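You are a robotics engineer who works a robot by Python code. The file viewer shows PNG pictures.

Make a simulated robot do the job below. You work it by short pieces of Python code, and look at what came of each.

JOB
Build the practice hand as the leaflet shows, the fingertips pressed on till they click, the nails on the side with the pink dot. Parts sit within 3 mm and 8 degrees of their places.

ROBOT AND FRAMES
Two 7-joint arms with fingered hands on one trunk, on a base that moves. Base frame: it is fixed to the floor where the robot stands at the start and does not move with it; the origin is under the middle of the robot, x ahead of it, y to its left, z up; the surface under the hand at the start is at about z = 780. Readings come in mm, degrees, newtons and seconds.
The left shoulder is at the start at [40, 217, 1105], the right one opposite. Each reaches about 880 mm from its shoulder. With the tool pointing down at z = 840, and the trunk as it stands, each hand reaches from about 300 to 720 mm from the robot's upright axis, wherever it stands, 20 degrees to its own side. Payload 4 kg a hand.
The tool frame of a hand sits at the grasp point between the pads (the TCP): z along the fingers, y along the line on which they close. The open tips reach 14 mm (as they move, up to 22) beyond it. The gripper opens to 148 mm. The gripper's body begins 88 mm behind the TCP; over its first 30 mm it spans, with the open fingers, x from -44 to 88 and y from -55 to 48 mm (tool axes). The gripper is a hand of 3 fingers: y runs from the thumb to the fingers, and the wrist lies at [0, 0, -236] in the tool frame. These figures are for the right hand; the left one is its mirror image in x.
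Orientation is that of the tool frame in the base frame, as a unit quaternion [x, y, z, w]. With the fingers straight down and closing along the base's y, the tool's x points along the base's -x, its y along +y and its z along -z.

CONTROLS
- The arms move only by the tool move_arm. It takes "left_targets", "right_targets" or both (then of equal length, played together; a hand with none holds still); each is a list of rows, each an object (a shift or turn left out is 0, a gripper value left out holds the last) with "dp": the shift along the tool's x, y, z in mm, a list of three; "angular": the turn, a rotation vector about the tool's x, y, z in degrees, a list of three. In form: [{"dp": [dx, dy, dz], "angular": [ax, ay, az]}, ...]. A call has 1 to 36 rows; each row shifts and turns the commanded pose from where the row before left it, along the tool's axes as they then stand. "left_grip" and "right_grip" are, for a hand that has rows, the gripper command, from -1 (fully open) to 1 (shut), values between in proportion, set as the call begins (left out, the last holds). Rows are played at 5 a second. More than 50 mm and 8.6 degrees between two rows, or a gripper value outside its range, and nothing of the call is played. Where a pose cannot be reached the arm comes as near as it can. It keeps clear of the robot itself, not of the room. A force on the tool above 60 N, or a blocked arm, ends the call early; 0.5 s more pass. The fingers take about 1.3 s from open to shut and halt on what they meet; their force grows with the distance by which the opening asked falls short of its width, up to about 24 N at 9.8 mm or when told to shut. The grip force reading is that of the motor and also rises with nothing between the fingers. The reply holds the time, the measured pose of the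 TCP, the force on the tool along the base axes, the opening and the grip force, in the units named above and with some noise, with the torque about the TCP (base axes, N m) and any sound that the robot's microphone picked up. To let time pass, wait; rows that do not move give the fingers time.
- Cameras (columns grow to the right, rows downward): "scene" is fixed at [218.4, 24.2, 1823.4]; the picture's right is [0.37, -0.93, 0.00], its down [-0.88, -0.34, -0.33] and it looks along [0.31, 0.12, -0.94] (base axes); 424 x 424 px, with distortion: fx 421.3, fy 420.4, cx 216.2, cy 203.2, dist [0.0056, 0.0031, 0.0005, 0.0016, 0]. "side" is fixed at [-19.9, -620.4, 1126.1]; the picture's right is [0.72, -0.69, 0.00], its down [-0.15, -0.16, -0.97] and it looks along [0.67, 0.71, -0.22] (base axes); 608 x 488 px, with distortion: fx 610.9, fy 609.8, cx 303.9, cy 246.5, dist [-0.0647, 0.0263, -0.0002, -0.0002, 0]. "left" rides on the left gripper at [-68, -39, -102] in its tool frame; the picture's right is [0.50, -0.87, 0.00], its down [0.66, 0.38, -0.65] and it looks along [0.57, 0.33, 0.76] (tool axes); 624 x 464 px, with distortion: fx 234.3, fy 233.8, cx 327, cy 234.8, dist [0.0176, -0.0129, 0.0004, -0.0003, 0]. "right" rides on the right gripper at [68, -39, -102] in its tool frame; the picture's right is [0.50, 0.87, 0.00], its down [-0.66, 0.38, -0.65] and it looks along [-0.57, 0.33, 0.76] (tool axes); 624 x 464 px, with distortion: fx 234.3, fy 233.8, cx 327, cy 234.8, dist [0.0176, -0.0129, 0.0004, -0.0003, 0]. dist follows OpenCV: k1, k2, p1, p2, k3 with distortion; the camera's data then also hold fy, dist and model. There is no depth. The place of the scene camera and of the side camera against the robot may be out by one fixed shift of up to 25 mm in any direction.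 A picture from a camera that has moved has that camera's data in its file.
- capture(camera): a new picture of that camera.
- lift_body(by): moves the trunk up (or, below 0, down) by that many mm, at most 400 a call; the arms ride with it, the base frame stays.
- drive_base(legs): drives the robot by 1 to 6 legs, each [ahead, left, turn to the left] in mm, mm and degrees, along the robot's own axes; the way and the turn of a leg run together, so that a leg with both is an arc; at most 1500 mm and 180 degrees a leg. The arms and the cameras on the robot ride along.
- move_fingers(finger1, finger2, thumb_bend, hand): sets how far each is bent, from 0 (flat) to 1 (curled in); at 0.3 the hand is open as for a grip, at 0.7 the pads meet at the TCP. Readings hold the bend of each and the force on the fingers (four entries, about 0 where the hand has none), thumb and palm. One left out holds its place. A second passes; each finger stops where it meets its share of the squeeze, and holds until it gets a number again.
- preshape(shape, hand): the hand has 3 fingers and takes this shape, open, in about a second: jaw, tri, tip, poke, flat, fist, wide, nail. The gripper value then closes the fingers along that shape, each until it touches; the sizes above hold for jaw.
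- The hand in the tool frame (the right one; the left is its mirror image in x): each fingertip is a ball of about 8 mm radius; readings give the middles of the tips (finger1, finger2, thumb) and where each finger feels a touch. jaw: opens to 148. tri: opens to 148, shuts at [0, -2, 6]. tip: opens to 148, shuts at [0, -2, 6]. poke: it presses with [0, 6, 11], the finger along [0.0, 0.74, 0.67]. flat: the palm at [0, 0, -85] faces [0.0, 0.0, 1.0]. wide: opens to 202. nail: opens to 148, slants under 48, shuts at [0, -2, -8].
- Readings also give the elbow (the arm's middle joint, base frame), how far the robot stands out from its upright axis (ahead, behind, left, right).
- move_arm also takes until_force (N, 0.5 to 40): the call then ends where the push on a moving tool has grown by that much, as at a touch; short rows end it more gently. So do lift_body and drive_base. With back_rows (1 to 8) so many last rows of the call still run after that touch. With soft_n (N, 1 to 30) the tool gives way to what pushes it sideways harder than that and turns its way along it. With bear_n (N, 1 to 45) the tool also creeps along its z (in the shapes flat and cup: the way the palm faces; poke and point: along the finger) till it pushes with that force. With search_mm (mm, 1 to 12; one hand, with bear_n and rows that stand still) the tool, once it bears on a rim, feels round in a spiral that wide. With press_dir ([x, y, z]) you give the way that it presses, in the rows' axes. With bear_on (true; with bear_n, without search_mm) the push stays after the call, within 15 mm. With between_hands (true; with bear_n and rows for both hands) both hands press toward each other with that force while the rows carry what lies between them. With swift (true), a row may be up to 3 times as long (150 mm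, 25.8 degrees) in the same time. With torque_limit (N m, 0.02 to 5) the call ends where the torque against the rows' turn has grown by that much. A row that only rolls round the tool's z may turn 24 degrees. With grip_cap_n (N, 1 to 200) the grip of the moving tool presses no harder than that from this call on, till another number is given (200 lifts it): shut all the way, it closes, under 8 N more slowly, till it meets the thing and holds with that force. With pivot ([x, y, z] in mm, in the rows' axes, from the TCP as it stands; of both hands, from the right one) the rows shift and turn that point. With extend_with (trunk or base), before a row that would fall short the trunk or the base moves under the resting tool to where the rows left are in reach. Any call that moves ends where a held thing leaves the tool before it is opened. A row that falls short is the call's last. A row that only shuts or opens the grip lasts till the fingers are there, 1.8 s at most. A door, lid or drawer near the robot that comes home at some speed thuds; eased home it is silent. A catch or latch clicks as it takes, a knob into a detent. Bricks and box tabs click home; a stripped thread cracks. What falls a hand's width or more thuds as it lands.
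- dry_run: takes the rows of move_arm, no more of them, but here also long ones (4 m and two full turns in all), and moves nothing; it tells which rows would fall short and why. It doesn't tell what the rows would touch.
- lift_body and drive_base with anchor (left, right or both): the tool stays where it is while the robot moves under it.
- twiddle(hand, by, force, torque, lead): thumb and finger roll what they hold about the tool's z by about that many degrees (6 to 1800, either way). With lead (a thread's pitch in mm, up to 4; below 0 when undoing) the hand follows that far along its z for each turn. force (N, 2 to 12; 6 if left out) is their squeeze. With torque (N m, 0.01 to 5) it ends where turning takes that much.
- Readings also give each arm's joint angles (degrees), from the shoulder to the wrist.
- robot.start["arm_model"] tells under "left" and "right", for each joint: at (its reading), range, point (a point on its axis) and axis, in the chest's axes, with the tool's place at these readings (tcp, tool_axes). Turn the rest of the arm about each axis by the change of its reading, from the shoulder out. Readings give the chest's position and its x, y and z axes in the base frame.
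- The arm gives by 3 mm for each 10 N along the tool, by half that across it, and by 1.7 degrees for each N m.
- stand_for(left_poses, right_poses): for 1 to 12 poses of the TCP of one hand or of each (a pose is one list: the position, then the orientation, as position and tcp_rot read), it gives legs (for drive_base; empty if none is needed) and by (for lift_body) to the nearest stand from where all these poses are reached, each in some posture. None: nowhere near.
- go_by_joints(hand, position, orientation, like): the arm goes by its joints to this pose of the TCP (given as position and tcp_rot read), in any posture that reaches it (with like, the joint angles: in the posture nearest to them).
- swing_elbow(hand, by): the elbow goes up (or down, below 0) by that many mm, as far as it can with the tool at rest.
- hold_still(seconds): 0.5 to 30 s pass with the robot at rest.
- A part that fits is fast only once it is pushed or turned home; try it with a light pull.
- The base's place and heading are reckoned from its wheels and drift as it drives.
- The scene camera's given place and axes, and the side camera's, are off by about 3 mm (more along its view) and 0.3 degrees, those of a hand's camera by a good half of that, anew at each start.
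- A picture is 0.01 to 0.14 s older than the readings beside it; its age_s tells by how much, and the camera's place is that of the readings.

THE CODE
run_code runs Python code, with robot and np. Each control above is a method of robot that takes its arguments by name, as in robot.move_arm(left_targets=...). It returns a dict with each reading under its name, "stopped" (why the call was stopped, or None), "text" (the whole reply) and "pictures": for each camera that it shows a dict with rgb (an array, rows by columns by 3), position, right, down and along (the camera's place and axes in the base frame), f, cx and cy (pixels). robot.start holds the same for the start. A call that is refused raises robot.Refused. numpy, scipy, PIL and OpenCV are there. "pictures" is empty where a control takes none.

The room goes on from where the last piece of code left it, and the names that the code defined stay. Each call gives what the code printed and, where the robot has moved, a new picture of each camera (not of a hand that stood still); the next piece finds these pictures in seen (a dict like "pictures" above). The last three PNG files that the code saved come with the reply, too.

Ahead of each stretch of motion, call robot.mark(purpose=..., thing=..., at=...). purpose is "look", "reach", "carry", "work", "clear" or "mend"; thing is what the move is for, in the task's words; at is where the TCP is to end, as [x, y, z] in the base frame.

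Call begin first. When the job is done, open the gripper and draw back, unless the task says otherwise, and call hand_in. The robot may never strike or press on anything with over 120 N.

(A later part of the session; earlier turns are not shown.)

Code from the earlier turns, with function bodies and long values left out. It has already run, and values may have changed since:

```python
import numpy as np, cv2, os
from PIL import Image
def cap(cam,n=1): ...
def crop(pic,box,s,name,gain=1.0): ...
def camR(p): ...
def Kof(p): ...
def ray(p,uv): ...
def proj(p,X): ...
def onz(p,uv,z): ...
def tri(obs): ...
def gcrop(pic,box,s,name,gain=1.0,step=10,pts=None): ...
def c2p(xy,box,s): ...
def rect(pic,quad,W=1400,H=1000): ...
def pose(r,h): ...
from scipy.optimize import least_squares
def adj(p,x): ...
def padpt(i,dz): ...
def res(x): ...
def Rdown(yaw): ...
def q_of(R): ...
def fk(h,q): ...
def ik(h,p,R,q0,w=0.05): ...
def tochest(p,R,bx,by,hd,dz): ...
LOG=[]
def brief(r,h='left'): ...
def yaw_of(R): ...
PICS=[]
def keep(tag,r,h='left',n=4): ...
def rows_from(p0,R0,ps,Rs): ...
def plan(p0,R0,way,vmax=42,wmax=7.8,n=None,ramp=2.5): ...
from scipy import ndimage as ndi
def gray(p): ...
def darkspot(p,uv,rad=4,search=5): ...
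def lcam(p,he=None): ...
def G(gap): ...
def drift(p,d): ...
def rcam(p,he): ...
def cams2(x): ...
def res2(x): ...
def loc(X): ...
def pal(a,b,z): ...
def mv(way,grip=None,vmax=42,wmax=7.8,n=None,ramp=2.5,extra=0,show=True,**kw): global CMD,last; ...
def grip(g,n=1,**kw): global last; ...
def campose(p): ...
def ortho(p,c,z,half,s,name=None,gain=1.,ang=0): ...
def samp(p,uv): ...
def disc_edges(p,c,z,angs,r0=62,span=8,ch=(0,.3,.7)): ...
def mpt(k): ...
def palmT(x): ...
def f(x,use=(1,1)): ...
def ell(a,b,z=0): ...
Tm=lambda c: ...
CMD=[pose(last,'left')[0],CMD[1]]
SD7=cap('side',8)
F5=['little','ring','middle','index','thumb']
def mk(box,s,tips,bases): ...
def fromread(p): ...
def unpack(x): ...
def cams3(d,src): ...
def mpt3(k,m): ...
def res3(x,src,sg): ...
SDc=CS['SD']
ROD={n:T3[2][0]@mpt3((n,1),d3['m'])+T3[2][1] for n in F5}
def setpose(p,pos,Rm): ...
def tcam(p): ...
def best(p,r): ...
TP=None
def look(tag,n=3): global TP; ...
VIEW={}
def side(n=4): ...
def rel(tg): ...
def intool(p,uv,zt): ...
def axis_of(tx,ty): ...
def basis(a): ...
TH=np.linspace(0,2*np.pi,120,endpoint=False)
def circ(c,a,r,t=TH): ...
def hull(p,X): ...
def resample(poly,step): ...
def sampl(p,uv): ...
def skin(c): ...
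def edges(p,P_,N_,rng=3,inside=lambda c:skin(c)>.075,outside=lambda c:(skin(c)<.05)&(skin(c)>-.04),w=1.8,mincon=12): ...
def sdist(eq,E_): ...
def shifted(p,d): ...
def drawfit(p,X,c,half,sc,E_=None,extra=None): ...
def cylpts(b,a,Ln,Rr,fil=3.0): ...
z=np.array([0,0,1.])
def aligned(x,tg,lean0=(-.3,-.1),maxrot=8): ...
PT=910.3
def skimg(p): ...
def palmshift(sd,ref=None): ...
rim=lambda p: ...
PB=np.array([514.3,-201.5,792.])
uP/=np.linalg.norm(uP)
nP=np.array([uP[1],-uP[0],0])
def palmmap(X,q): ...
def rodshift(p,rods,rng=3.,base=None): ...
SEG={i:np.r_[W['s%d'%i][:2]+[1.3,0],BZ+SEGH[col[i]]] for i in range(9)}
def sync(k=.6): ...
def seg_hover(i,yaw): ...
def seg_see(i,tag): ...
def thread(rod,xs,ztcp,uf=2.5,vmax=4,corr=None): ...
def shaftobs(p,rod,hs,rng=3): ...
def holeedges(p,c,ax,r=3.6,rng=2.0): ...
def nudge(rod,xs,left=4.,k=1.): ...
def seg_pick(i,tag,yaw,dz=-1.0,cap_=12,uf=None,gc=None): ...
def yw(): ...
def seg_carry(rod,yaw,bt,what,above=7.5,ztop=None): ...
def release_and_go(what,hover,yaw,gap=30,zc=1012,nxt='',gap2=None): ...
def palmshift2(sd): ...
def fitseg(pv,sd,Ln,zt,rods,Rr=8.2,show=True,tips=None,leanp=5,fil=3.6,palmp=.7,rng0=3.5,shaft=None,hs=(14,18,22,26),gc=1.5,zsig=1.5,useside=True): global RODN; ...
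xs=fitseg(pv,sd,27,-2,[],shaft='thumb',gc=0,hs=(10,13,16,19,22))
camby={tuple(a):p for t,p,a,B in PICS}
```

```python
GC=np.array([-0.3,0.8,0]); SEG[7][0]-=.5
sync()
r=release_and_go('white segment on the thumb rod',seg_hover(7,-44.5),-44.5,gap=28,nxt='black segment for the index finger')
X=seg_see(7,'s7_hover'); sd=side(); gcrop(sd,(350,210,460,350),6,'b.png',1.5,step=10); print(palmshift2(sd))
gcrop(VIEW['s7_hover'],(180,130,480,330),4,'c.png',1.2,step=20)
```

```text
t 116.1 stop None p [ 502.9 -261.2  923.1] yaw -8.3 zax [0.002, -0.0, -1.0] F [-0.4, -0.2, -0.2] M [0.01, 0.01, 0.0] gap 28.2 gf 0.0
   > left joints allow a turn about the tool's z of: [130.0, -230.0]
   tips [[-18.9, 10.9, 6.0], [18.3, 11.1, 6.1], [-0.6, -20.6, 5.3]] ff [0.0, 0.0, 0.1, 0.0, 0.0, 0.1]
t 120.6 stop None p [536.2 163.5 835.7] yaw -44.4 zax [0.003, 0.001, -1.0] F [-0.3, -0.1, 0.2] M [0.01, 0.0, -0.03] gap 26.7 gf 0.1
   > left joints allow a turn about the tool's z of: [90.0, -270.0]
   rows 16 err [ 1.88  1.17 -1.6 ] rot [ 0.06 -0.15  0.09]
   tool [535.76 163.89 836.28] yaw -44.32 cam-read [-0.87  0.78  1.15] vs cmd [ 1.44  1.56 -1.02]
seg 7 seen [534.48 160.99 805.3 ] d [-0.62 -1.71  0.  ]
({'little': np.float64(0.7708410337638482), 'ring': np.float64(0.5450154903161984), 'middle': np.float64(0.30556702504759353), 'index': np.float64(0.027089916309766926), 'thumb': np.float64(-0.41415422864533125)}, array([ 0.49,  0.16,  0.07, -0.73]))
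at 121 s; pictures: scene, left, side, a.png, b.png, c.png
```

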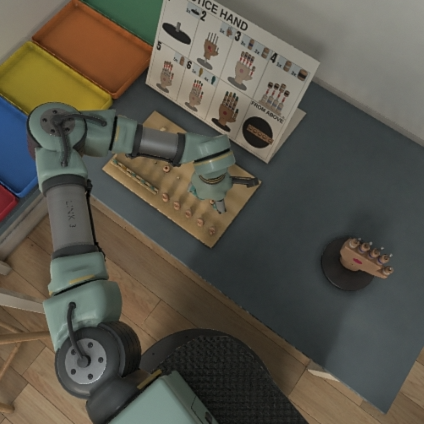

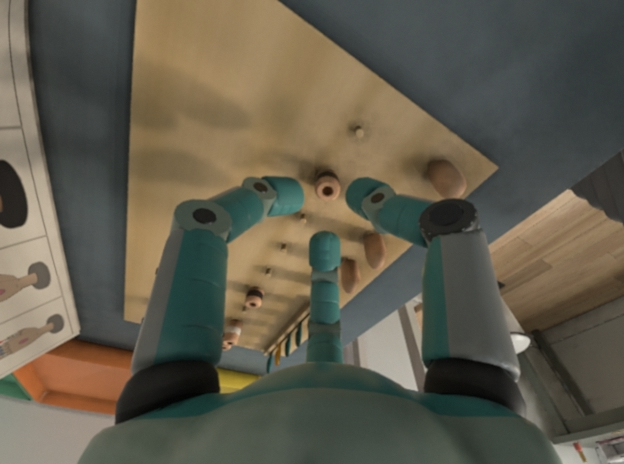

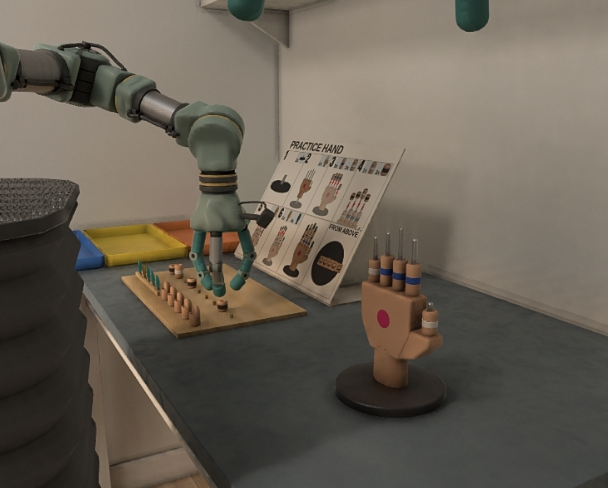

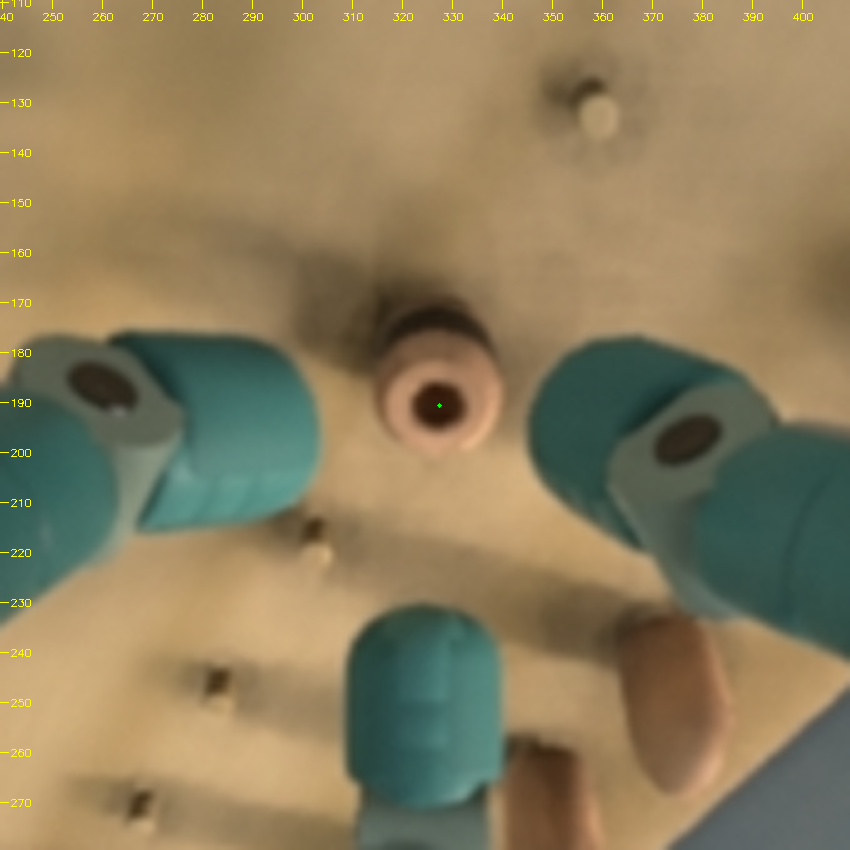

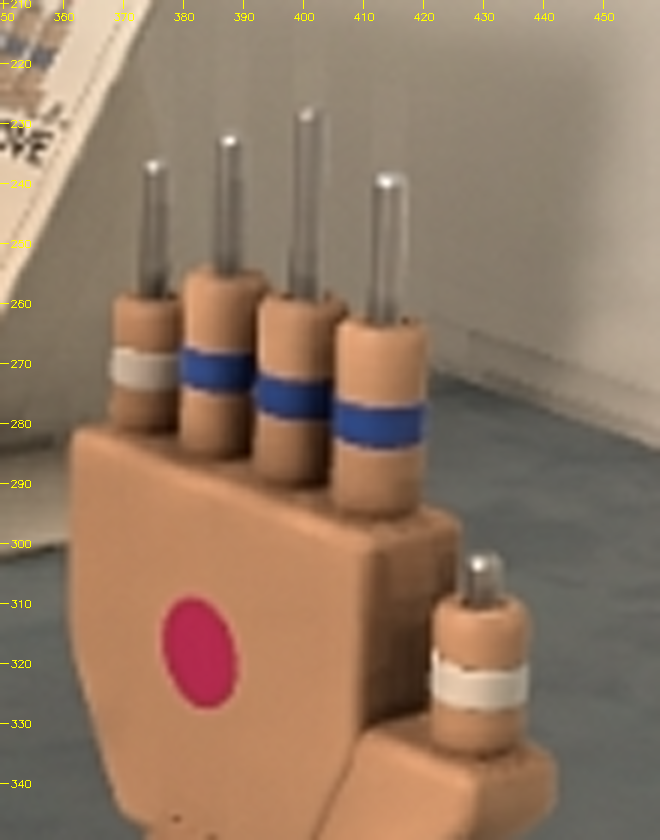

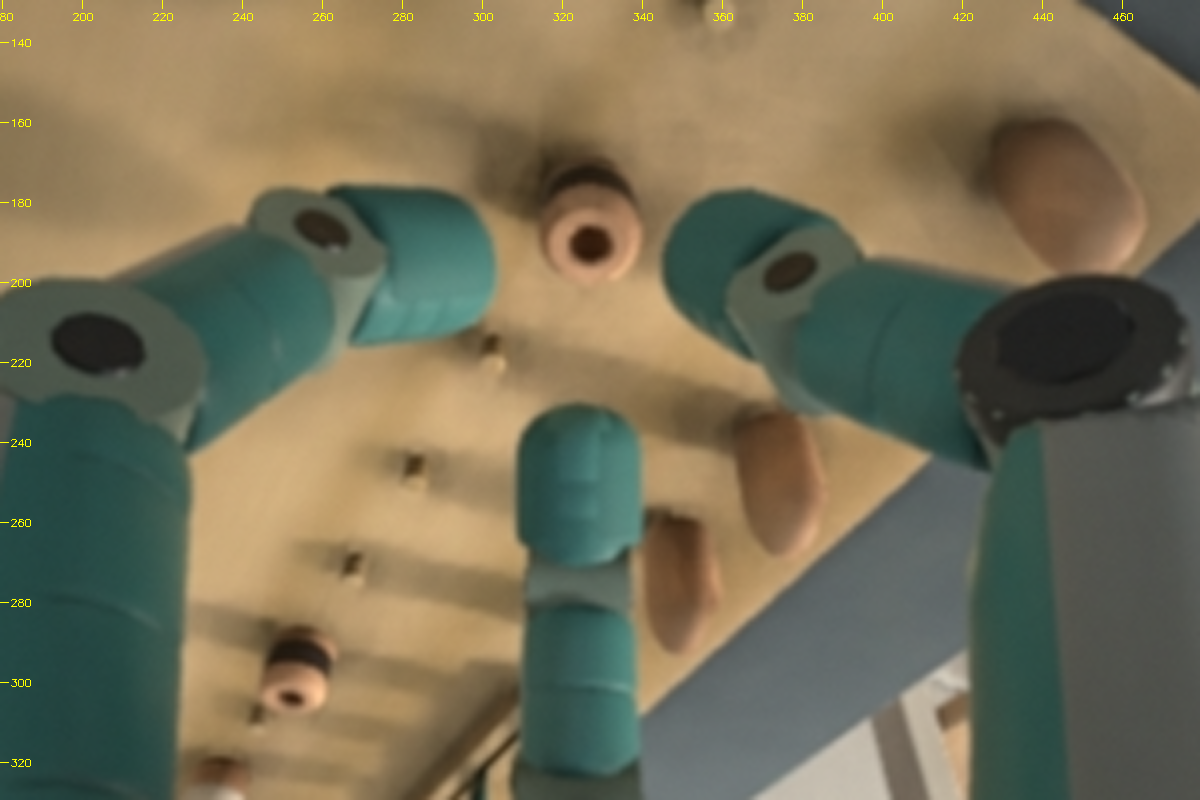

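```python
def hedge(p,u0,rows,w=3.0):
    t=np.arange(-5,5.01,.1); out=[]
    for v in rows:
        C=sampl(p,np.c_[u0+t,np.full_like(t,v)]); k=skin(C); j=np.argmax(np.abs(np.gradient(ndi.gaussian_filter1d(k,6)))[25:-25])+25
        a,b=C[j-22],C[j+22]; d=b-a
        if abs(skin(a)-skin(b))<.04 or min(skin(a),skin(b))<-.04: continue
        s=np.clip((C[j-22:j+23]-a)@d/(d@d),0,1); out.append((v,u0+t[j]+(0.5-s.mean())*4.4))
    return dict(out)
def pinkc(p):
    f=p['frgb'][300:336,368:398]; k=(f[...,0]-f[...,1])/(f.sum(-1)+15); w=np.clip((k-.16)/.12,0,1); vv,uu=np.mgrid[300:336,368:398]
    return (w*uu).sum()/w.sum(),w.sum()
PF=[(360.5,range(292,314),(44,-12,890)),(443,range(339,343),(-72,12,866)),(372.7,range(354,372),(0,0,820)),(407.3,range(364,382),(0,0,812))]
PFref=[hedge(SD7,u,rw) for u,rw,X in PF]; pinkref=pinkc(SD7)
def ppt(a,b,zz): return np.r_[(PB+a*uP+b*nP)[:2],zz]
ELL=np.array([.58,-.81,0])
def palmshift2(sd):
    obs=[]
    for (u,rw,X),ref in zip(PF,PFref):
        e=hedge(sd,u,rw); d=[e[v]-ref[v] for v in e if v in ref]
        if len(d)>2: obs.append((ppt(*X),np.median(d),.12))
    c,n=pinkc(sd)
    if abs(n/pinkref[1]-1)<.15: obs.append((ppt(0,-12,878),c-pinkref[0],.08))
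    du=lambda X,q:proj(SDc,palmmap(X,np.r_[q[0]*ELL[:2]+1e-6,q[1]])+q[2]*ELL)[0]-proj(SDc,X)[0]
    s=least_squares(lambda q:[(du(X,q)-d)/sg for X,d,sg in obs]+[q[0]/1.,q[1]/3,q[2]/1.],[.1,0,0],loss='soft_l1'); q=s.x
    return {n:float(du(ROD[n],q))+.2 for n in F5},np.r_[q,s.cost]
print(palmshift2(sd))
ps,q=palmshift2(sd)
gcrop(sd,(365,220,445,340),10,'b.png',1.5,step=5,pts=[proj(sd,ROD[n])+[ps[n]-.2,0] for n in F5])
b_,a_=seg_pick(7,'s7',-44.5,dz=-.3,uf=3)
sd2=side(); gcrop(sd2,(190,270,260,330),12,'c.png',1.5,step=10)
```

```text
({'little': 1.1475624560703863, 'ring': 0.5480008206189495, 'middle': -0.066420421825444, 'index': -0.6846018682076533, 'thumb': -1.4338250390200529}, array([ 0.01, -2.4 ,  0.07,  3.99]))
t 122.9 stop None p [535.2 158.8 805.5] yaw -44.4 zax [0.003, 0.001, -1.0] F [-0.3, 0.2, -1.0] M [-0.02, 0.0, 0.01] gap 26.7 gf 0.2
   > left joints allow a turn about the tool's z of: [90.0, -270.0]
   rows 9 err [ 2.94 -0.27 -0.52] rot [ 0.06 -0.15  0.09]
   tool [534.82 159.31 806.17] yaw -44.35 cam-read [-0.75  1.02  1.33] vs cmd [2.56 0.24 0.14]
t 124.4 stop None p [535.1 158.9 805.2] yaw -44.3 zax [0.004, 0.0, -1.0] F [-1.2, 0.6, -0.4] M [0.02, 0.02, 0.0] gap 9.7 gf 8.1
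   > left joints allow a turn about the tool's z of: [90.0, -270.0]
   tips [[-11.7, 6.5, 4.7], [12.6, 8.1, 6.3], [-0.6, -11.4, 5.9]] ff [6.8, 9.2, 0.0, 0.1, 7.8, 0.0]
   tool [534.76 159.36 805.92] yaw -44.29 cam-read [-0.68  0.91  1.43] vs cmd [ 2.5   0.29 -0.11]
top before [0.45 0.98 0.62] after [0.65 1.64 0.62]
at 124 s; pictures: scene, left, side, b.png, a.png, c.png
```

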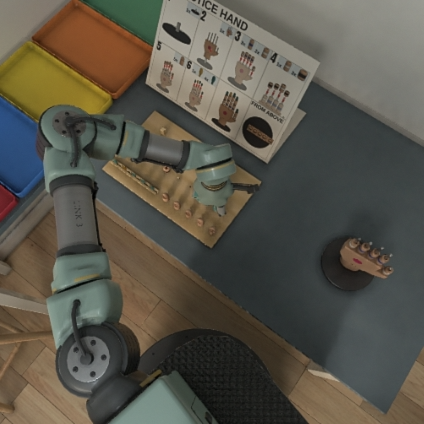

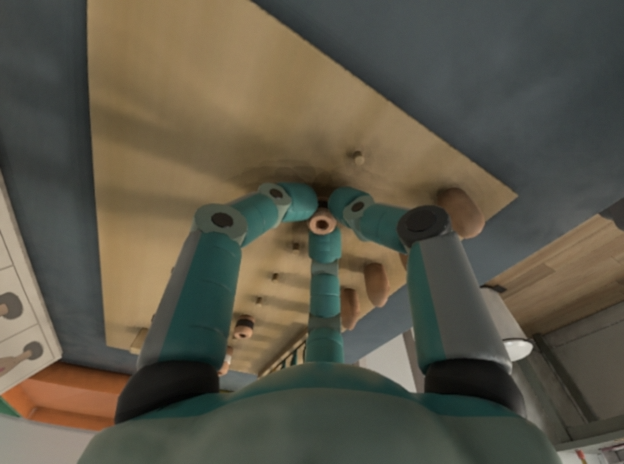

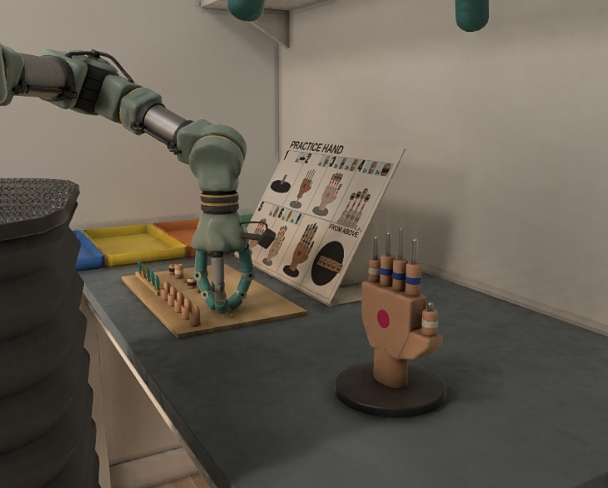

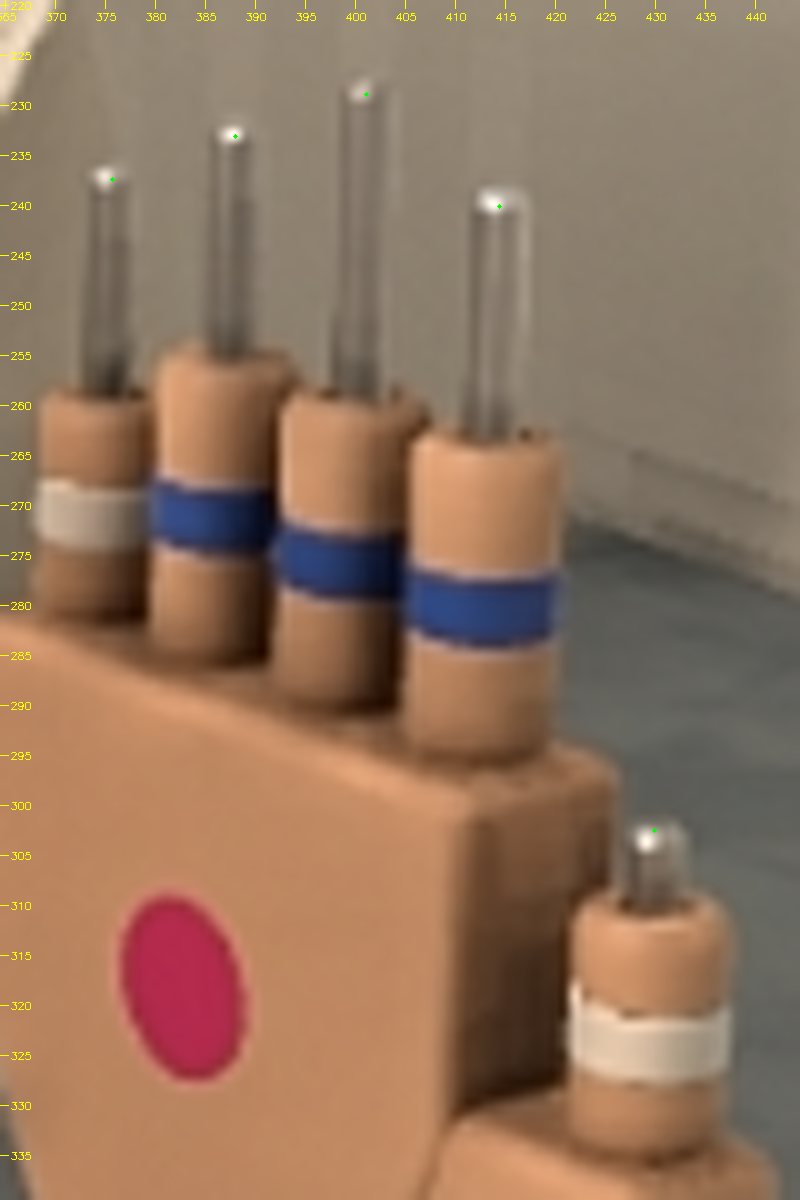

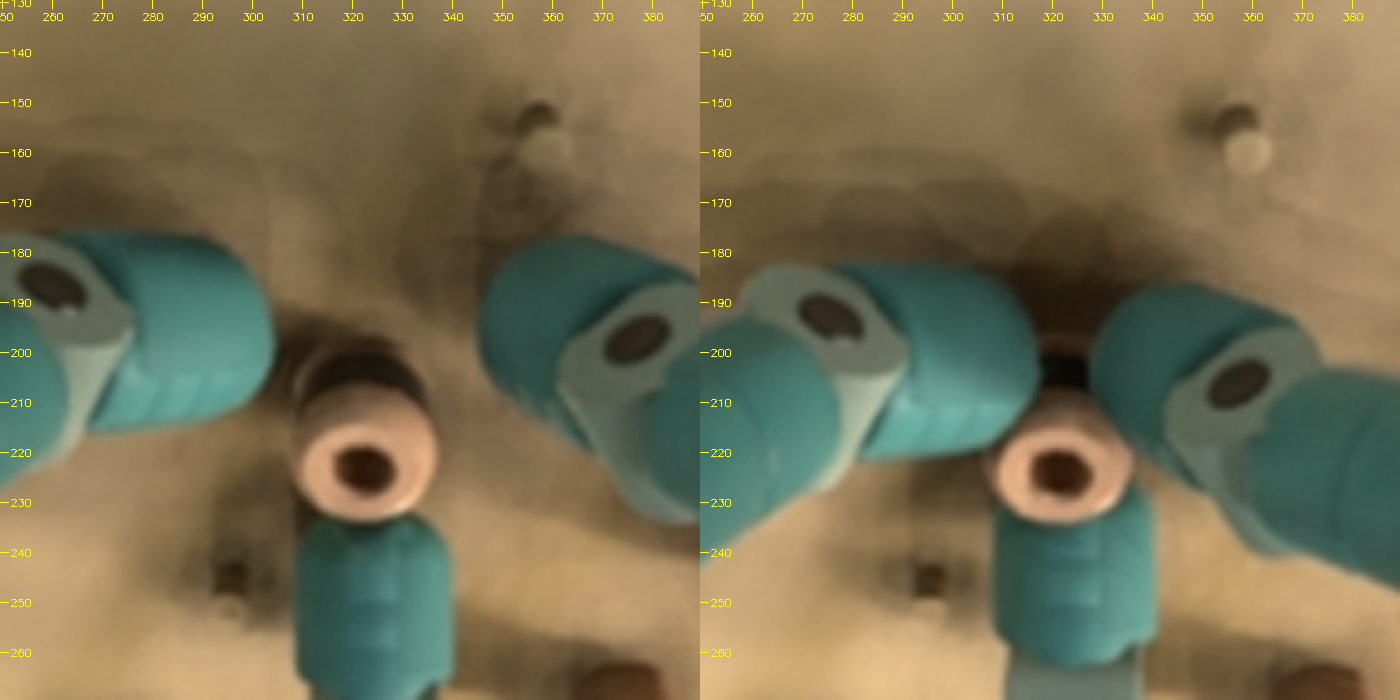

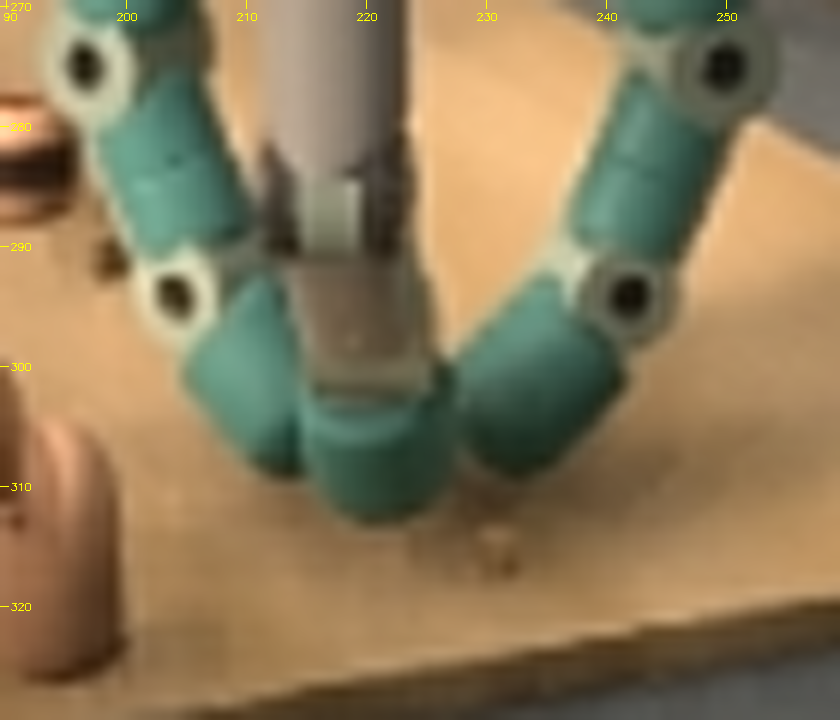

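```python
ROD0={n:ROD[n].copy() for n in F5}; PYAW=-2.4
def rodnow(n): return palmmap(ROD[n],np.array([1e-6,1e-6,PYAW]))
def seg_carry(rod,yaw,bt,what,above=7.5,ztop=None):
    sync(); Rm=Rdown(yaw); h_=rodnow(rod)+[0,0,above]-Rm@np.array(bt)
    robot.mark(purpose='carry',thing=what,at=h_.tolist())
    s_=CMD[0].copy(); y0=yw(); dr=h_-s_; dr[2]=0; dr/=np.linalg.norm(dr)
    zc=max(h_[2]+19,(ztop or ROD['middle'][2])+max(bt[2],17)+12)
    return mv([(s_+[0,0,26],y0),(s_+dr*60+[0,0,120],y0+(yaw-y0)*.25),(np.r_[(h_-dr*70)[:2],zc+6],y0+(yaw-y0)*.9),(np.r_[h_[:2],zc-3],yaw),(h_,yaw)],vmax=46,ramp=3)
def rodshift(p,rods,rng=3.,base=None):
    g=np.arange(-rng,rng+.01,.15); out={}; D=np.stack(np.meshgrid(g,g),-1).reshape(-1,1,2)
    for n in rods:
        c=proj(p,rodnow(n)); ring=proj(p,circ(rodnow(n),z,3.0,TH[::4]))-c; N_=ring/np.linalg.norm(ring,axis=1)[:,None]
        if base is not None: c=np.array(base[n])
        e=np.linalg.norm(sampl(p,c+ring+D+N_*.7)-sampl(p,c+ring+D-N_*.7),axis=-1)
        out[n]=c+D[np.argmax(np.sqrt(np.minimum(e,70)).mean(1)),0]
    return out
def shaftobs(p,rod,hs,rng=3):
    out=[]
    for h in hs:
        X=rodnow(rod)-[0,0,h]; c=proj(p,X); t=proj(p,X+[0,0,1])-c; t/=np.linalg.norm(t); nrm=np.array([-t[1],t[0]])
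        w=3.0*p['f']/((X-p['position'])@camR(p)[:,2]); g=np.arange(-rng,rng+.01,.1)
        gr=lambda o:np.linalg.norm(sampl(p,c+np.outer(g+o+.7,nrm))-sampl(p,c+np.outer(g+o-.7,nrm)),axis=1)
        a,b=gr(-w),gr(w); j=np.argmax(np.sqrt(a*b))
        if min(a[j],b[j])>7 and 0<j<len(g)-1: out.append((h,c+g[j]*nrm,nrm))
    return out
def fitseg(pv,sd,Ln,zt,rods,Rr=8.2,show=True,tips=None,leanp=5,fil=3.6,palmp=.6,rng0=3.5,shaft=None,hs=(14,18,22,26),gc=1.5,zsig=1.5,useside=True):
    global PYAW,RODN
    a0,B=pv['tool']; top=a0+B@np.array([-.5,gc,zt])
    ps,pq=palmshift2(sd); PYAW=pq[1]
    hole=darkspot(pv,proj(pv,top),rad=7.5,search=6)
    tips=tips or rodshift(pv,rods,2.7); so=shaftobs(pv,shaft,hs) if shaft else []
    o,d=ray(pv,hole); top=o+d*(top[2]-o[2])/d[2]
    x=np.r_[top-[0,0,Ln],0,0,0,0,0,0.01,0.01,PYAW,Ln,Rr,3.6]
    RP=lambda n,x,h=0:palmmap(ROD[n]-[0,0,h],x[8:11])
    def model(x):
        ax=axis_of(*x[3:5]); X=cylpts(x[:3],ax,x[11],x[12],fil)
        return ax,np.vstack([X,circ(x[:3]+ax*x[11],ax,x[12]-1.2)]),shifted(pv,x[5:8])
    for it,rng in enumerate((rng0,2.2,1.5)):
        ax,X,pl=model(x); P_,N_=resample(hull(pl,X)[0],.7); tc=x[:3]+ax*x[11]; tv=proj(pl,tc)[1]; far=P_[:,1]>tv+3; near=P_[:,1]<tv-8
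        EL=np.vstack([edges(pl,P_[near],N_[near],rng=rng,inside=lambda c:skin(c)>.07,outside=lambda c:(skin(c)<.055)&(skin(c)>-.04)),edges(pl,P_[far][::2],N_[far][::2],rng=rng,inside=lambda c:skin(c)>.06,outside=lambda c:skin(c)<.02)])
        EH=holeedges(pl,tc,ax)
        ES=edges(sd,*resample(hull(sd,X)[0],.8),rng=rng,w=1.5); ES=ES[ES[:,1]>proj(sd,x[:3]+[0,0,Ln-4])[1]]
        if not useside: ES=ES[:0]
        def f(x):
            ax,X,pl=model(x); r=[]
            if len(EL): r+=list(sdist(hull(pl,X)[1],EL)/.6)
            if len(ES): r+=list(sdist(hull(sd,X)[1],ES)/.5)
            r+=list(sdist(hull(pl,circ(x[:3]+ax*x[11],ax,x[13]))[1],EH)/.8)
            for n,uv in tips.items(): r+=list((proj(pl,RP(n,x))-uv)/.35)
            for h,uv,nr in so: r+=[(proj(pl,RP(shaft,x,h))-uv)@nr/.3]
            r+=[(proj(sd,RP(n,x))[0]-proj(sd,ROD[n])[0]-(ps[n]-.2))/.25 for n in('little','index','thumb')]+list((x[8:11]-[0,0,PYAW])/palmp)
            r+=list(x[5:8]/.9)+[(x[2]+x[11]-x[7]-(a0[2]-zt))/zsig]+list(x[3:5]/leanp)+[(x[11]-Ln)/.3,(x[12]-Rr)/.2,(x[13]-3.6)/.3]
            return np.array(r)
        s=least_squares(f,x,loss='soft_l1',x_scale='jac',max_nfev=30); x=s.x
    ax,X,pl=model(x)
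    RODN={n:RP(n,x) for n in F5}
    print('bottom',x[:3],'lean',x[3:5],'cam shift',x[5:8],'palm',x[8:11],'L,R,r',x[11:],'n',len(EL),len(EH),len(ES),'cost %.1f'%s.cost,'top in tool',(x[:3]+ax*x[11]-a0-x[5:8])@B)
    print('tip res',{n:np.round(proj(pl,RODN[n])-uv,1).tolist() for n,uv in tips.items()},'shaft res',[round(float((proj(pl,RP(shaft,x,h))-uv)@nr),1) for h,uv,nr in so],'side',pq)
    if show:
        ex=lambda p:np.vstack([proj(p,circ(RODN[n],z,3.0,TH[::10])) for n in F5]+[proj(p,circ(x[:3]+ax*x[11],ax,x[13],TH[::10]))]+([[uv for h,uv,nr in so]] if so and p is pl else []))
        Image.fromarray(np.hstack([drawfit(pl,X,proj(pl,x[:3]),(40,45),8,np.vstack([EL,EH]),ex(pl)),drawfit(sd,X,proj(sd,x[:3]),(25,30),12,ES,ex(sd))])).save('a.png')
    return x
bt=(a_+b_)/2+[0,0,17.5]
r=seg_carry('index',-10.8,bt,'black segment onto the index rod',above=7)
pv=look('ik1'); sd=side()
gcrop(pv,(240,110,440,280),5,'b.png',1.4,step=10,pts=proj(pv,np.array([rodnow(n) for n in F5])))
xs=fitseg(pv,sd,18,-.5,[],shaft='index',hs=(10,13,16,19),leanp=3); print(RODN['index']-xs[:3])
```

```text
t 128.6 stop None p [ 506.7 -235.1  995.9] yaw -10.6 zax [0.001, -0.006, -1.0] F [0.7, -0.4, -0.1] M [0.0, 0.0, -0.02] gap 10.2 gf 8.7
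   > left joints allow a turn about the tool's z of: [120.0, -240.0]
   rows 15 err [-0.61 -0.   -1.18] rot [-0.35 -0.08  0.25]
   tool [ 505.85 -234.52  996.04] yaw -10.52 cam-read [-1.69  1.16  0.27] vs cmd [-1.46  0.58 -1.04]
bottom [ 505.39 -232.73  977.94] lean [2.52 2.78] cam shift [ 0.31  0.35 -0.23] palm [-0.1  -0.15 -2.35] L,R,r [18.03  8.32  3.43] n 13 40 15 cost 5.3 top in tool [ 0.41  2.27 -0.13]
tip res {} shaft res [-0.1, -0.0, 0.1, 0.1] side [-0.05 -2.35  0.09  3.82]
[ 1.55 -1.13 -5.98]
at 129 s; pictures: scene, left, side, b.png, a.png
```

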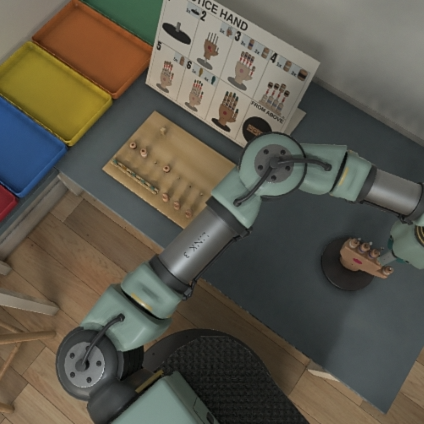

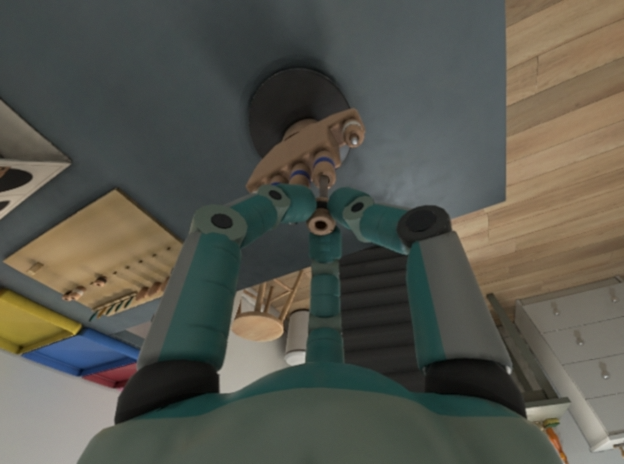

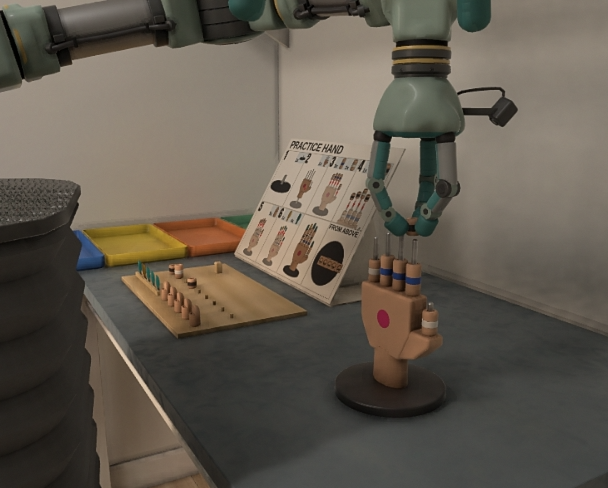

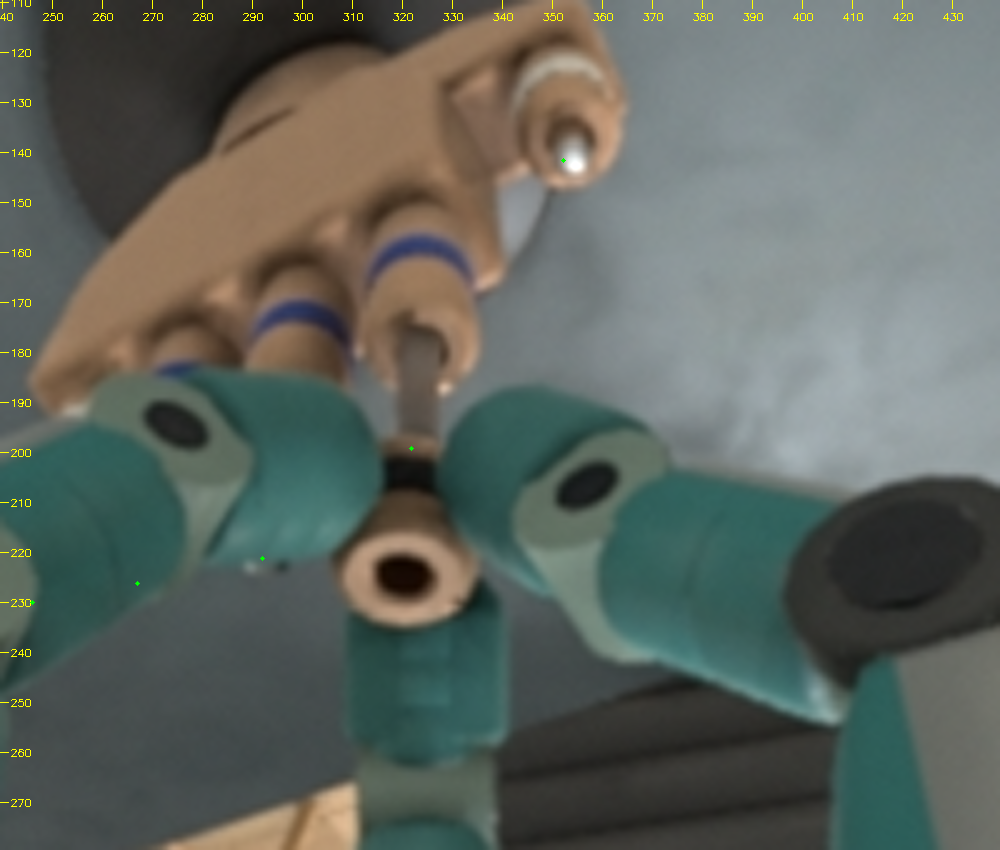

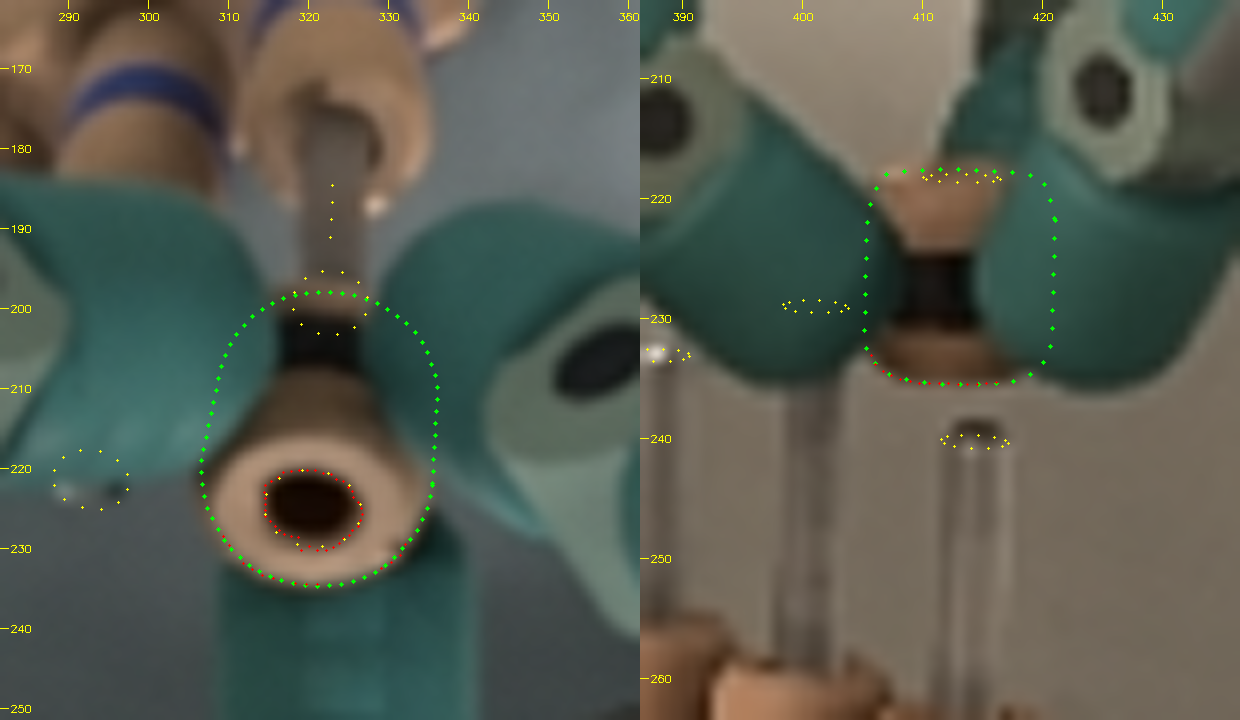

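```python
r=mv([(CMD[0]+[1.4,-.9,-2.3],CMD[1])],vmax=3,ramp=1)
pv=look('ik2'); sd=side(); xs=fitseg(pv,sd,18,-.3,['thumb'],shaft='index',hs=(10,13,16,19),leanp=3); d_=RODN['index']-xs[:3]; print(d_)
if np.hypot(*d_[:2])<1.1 and d_[2]<-2:
    os.replace('a.png','b.png'); r=thread('index',xs,TP[0][2]+xs[7]-(xs[2]-(PT+36)-1.5),vmax=4)
```

```text
t 129.3 stop None p [ 508.2 -236.   992.8] yaw -10.6 zax [0.001, -0.006, -1.0] F [-0.2, -0.4, 0.3] M [-0.03, 0.01, -0.01] gap 9.7 gf 8.8
   > left joints allow a turn about the tool's z of: [120.0, -240.0]
   rows 2 err [-0.51 -0.   -1.98] rot [-0.35 -0.08  0.25]
   tool [ 507.65 -235.41  993.58] yaw -10.55 cam-read [-1.09  1.18  1.55] vs cmd [-1.06  0.59 -1.2 ]
bottom [ 508.15 -234.34  976.49] lean [3.29 1.46] cam shift [ 1.19 -0.22  0.  ] palm [ 0.39  0.32 -2.54] L,R,r [17.89  8.25  3.39] n 8 40 17 cost 14.4 top in tool [-0.01  1.78 -0.77]
tip res {'thumb': [-1.3, -0.3]} shaft res [-0.2, 0.1, -0.1, -0.0] side [-0.1  -2.4   0.11  3.85]
[-0.81  0.96 -4.4 ]
at 129 s; pictures: scene, side, a.png
```

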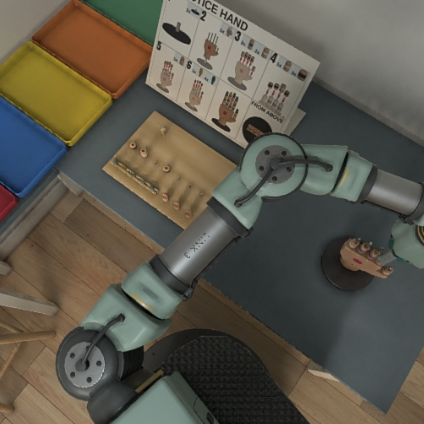

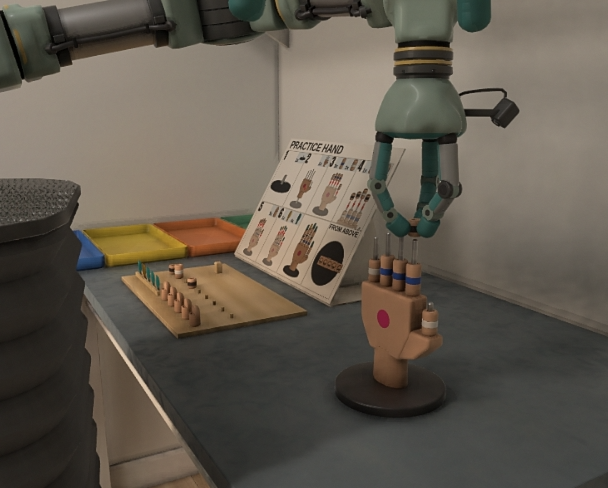

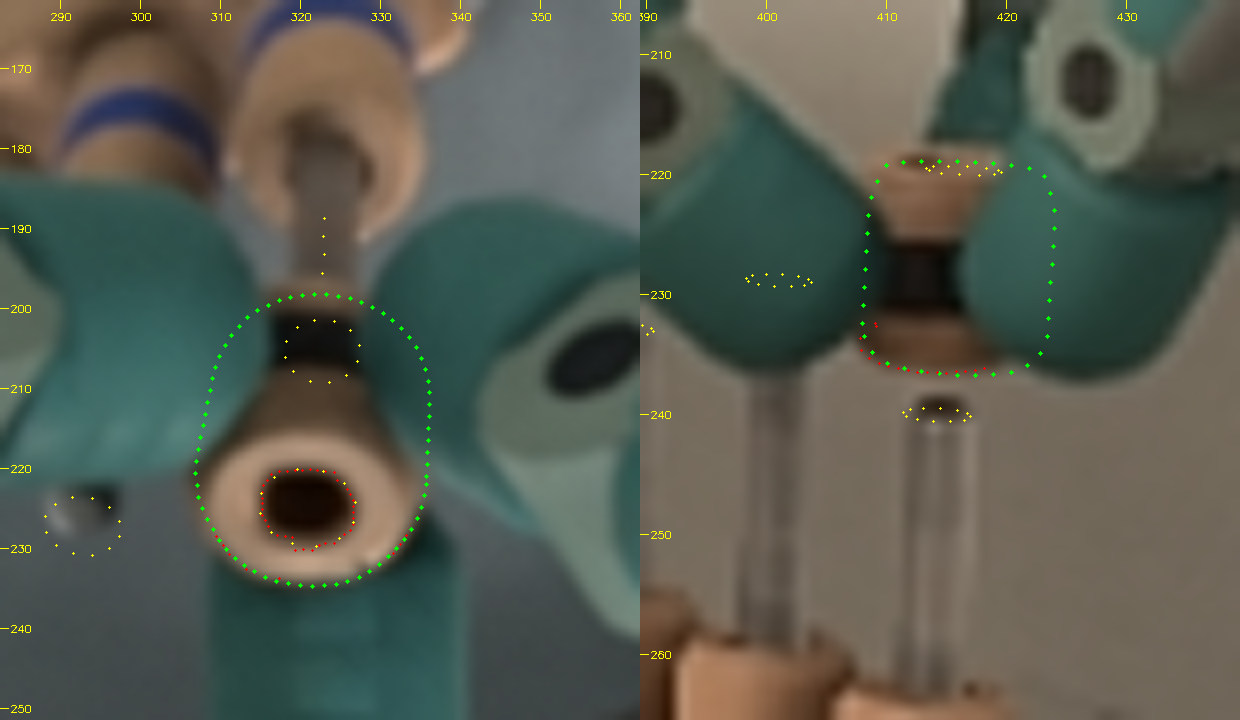

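```python
r=thread('index',xs,TP[0][2]+xs[7]-(xs[2]-(PT+36)-1.5),vmax=4,corr=[-.5,.6])
```

```text
t 131.8 stop None p [ 508.7 -235.7  967.3] yaw -10.6 zax [0.001, -0.006, -1.0] F [0.9, -0.2, 0.1] M [-0.01, 0.01, 0.0] gap 10.3 gf 8.2
   > left joints allow a turn about the tool's z of: [130.0, -240.0]
   rows 11 err [ 0.49 -0.3   1.21] rot [-0.35 -0.08  0.25]
   tool [ 508.43 -235.02  966.98] yaw -10.49 cam-read [-0.53  1.37 -0.64] vs cmd [0.22 0.38 0.89]
palm shift [ 1.16  0.08 -0.8 ]
at 132 s; pictures: scene, left, side, a.png
```

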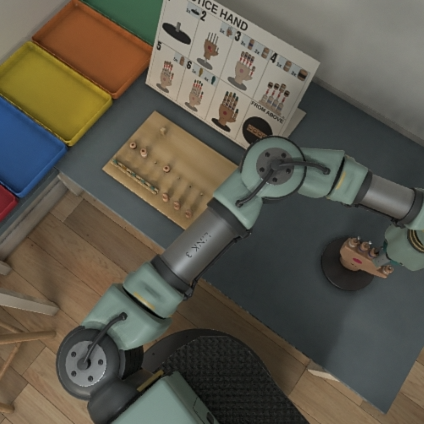

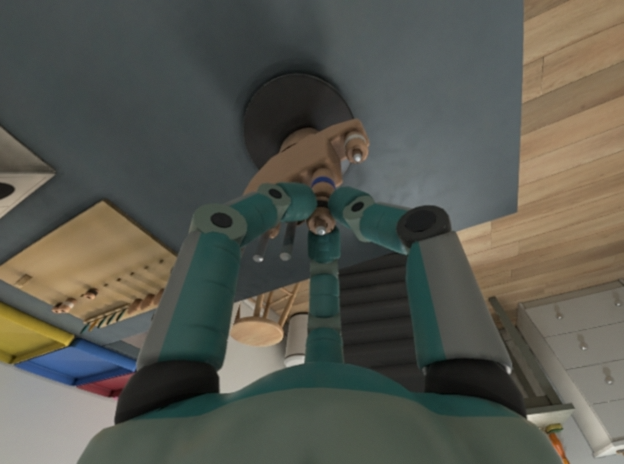

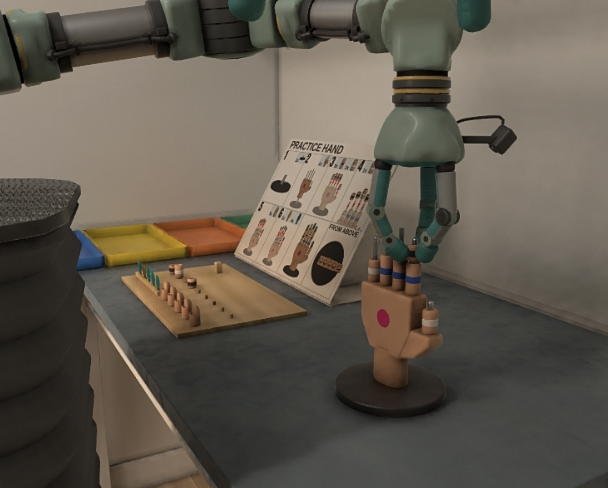

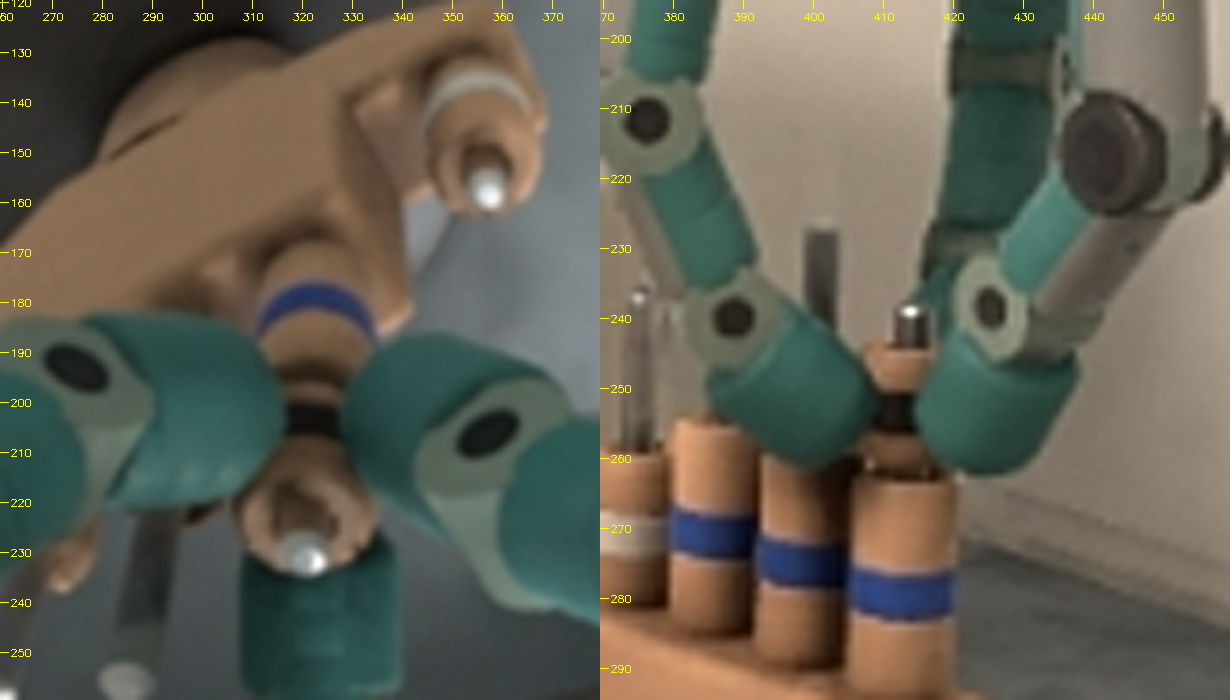

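```python
sync()
r=release_and_go('black segment on the index rod',seg_hover(3,75.5),75.5,gap=28,nxt='black segment for the little finger')
X=seg_see(3,'s3_hover'); sd=side(); gcrop(sd,(350,210,460,350),6,'b.png',1.5,step=10); print(palmshift2(sd)[1])
```

```text
t 133.0 stop None p [ 508.6 -235.6  967.2] yaw -10.6 zax [0.001, -0.006, -1.0] F [0.0, -0.3, 0.2] M [-0.03, -0.03, -0.01] gap 27.7 gf 0.1
   > left joints allow a turn about the tool's z of: [130.0, -240.0]
   tips [[-18.9, 10.7, 4.8], [18.4, 10.9, 6.3], [-0.6, -22.4, 5.8]] ff [0.0, 0.1, 0.0, 0.0, 0.1, 0.0]
t 137.9 stop None p [572.8 309.1 834.6] yaw 75.6 zax [0.002, 0.001, -1.0] F [0.6, 0.3, 0.5] M [0.01, -0.01, 0.03] gap 27.9 gf 0.0
   > left joints allow a turn about the tool's z of: [170.0, -170.0]
   rows 18 err [-0.29  0.4  -2.7 ] rot [ 0.07 -0.09  0.12]
   tool [571.37 307.91 835.4 ] yaw 75.66 cam-read [-2.86 -2.38  1.61] vs cmd [-1.73 -0.79 -1.9 ]
seg 3 seen [573.95 309.08 805.3 ] d [ 1.56 -0.11  0.  ]
[ 0.   -2.1   0.12  3.36]
at 138 s; pictures: scene, left, side, a.png, b.png
```

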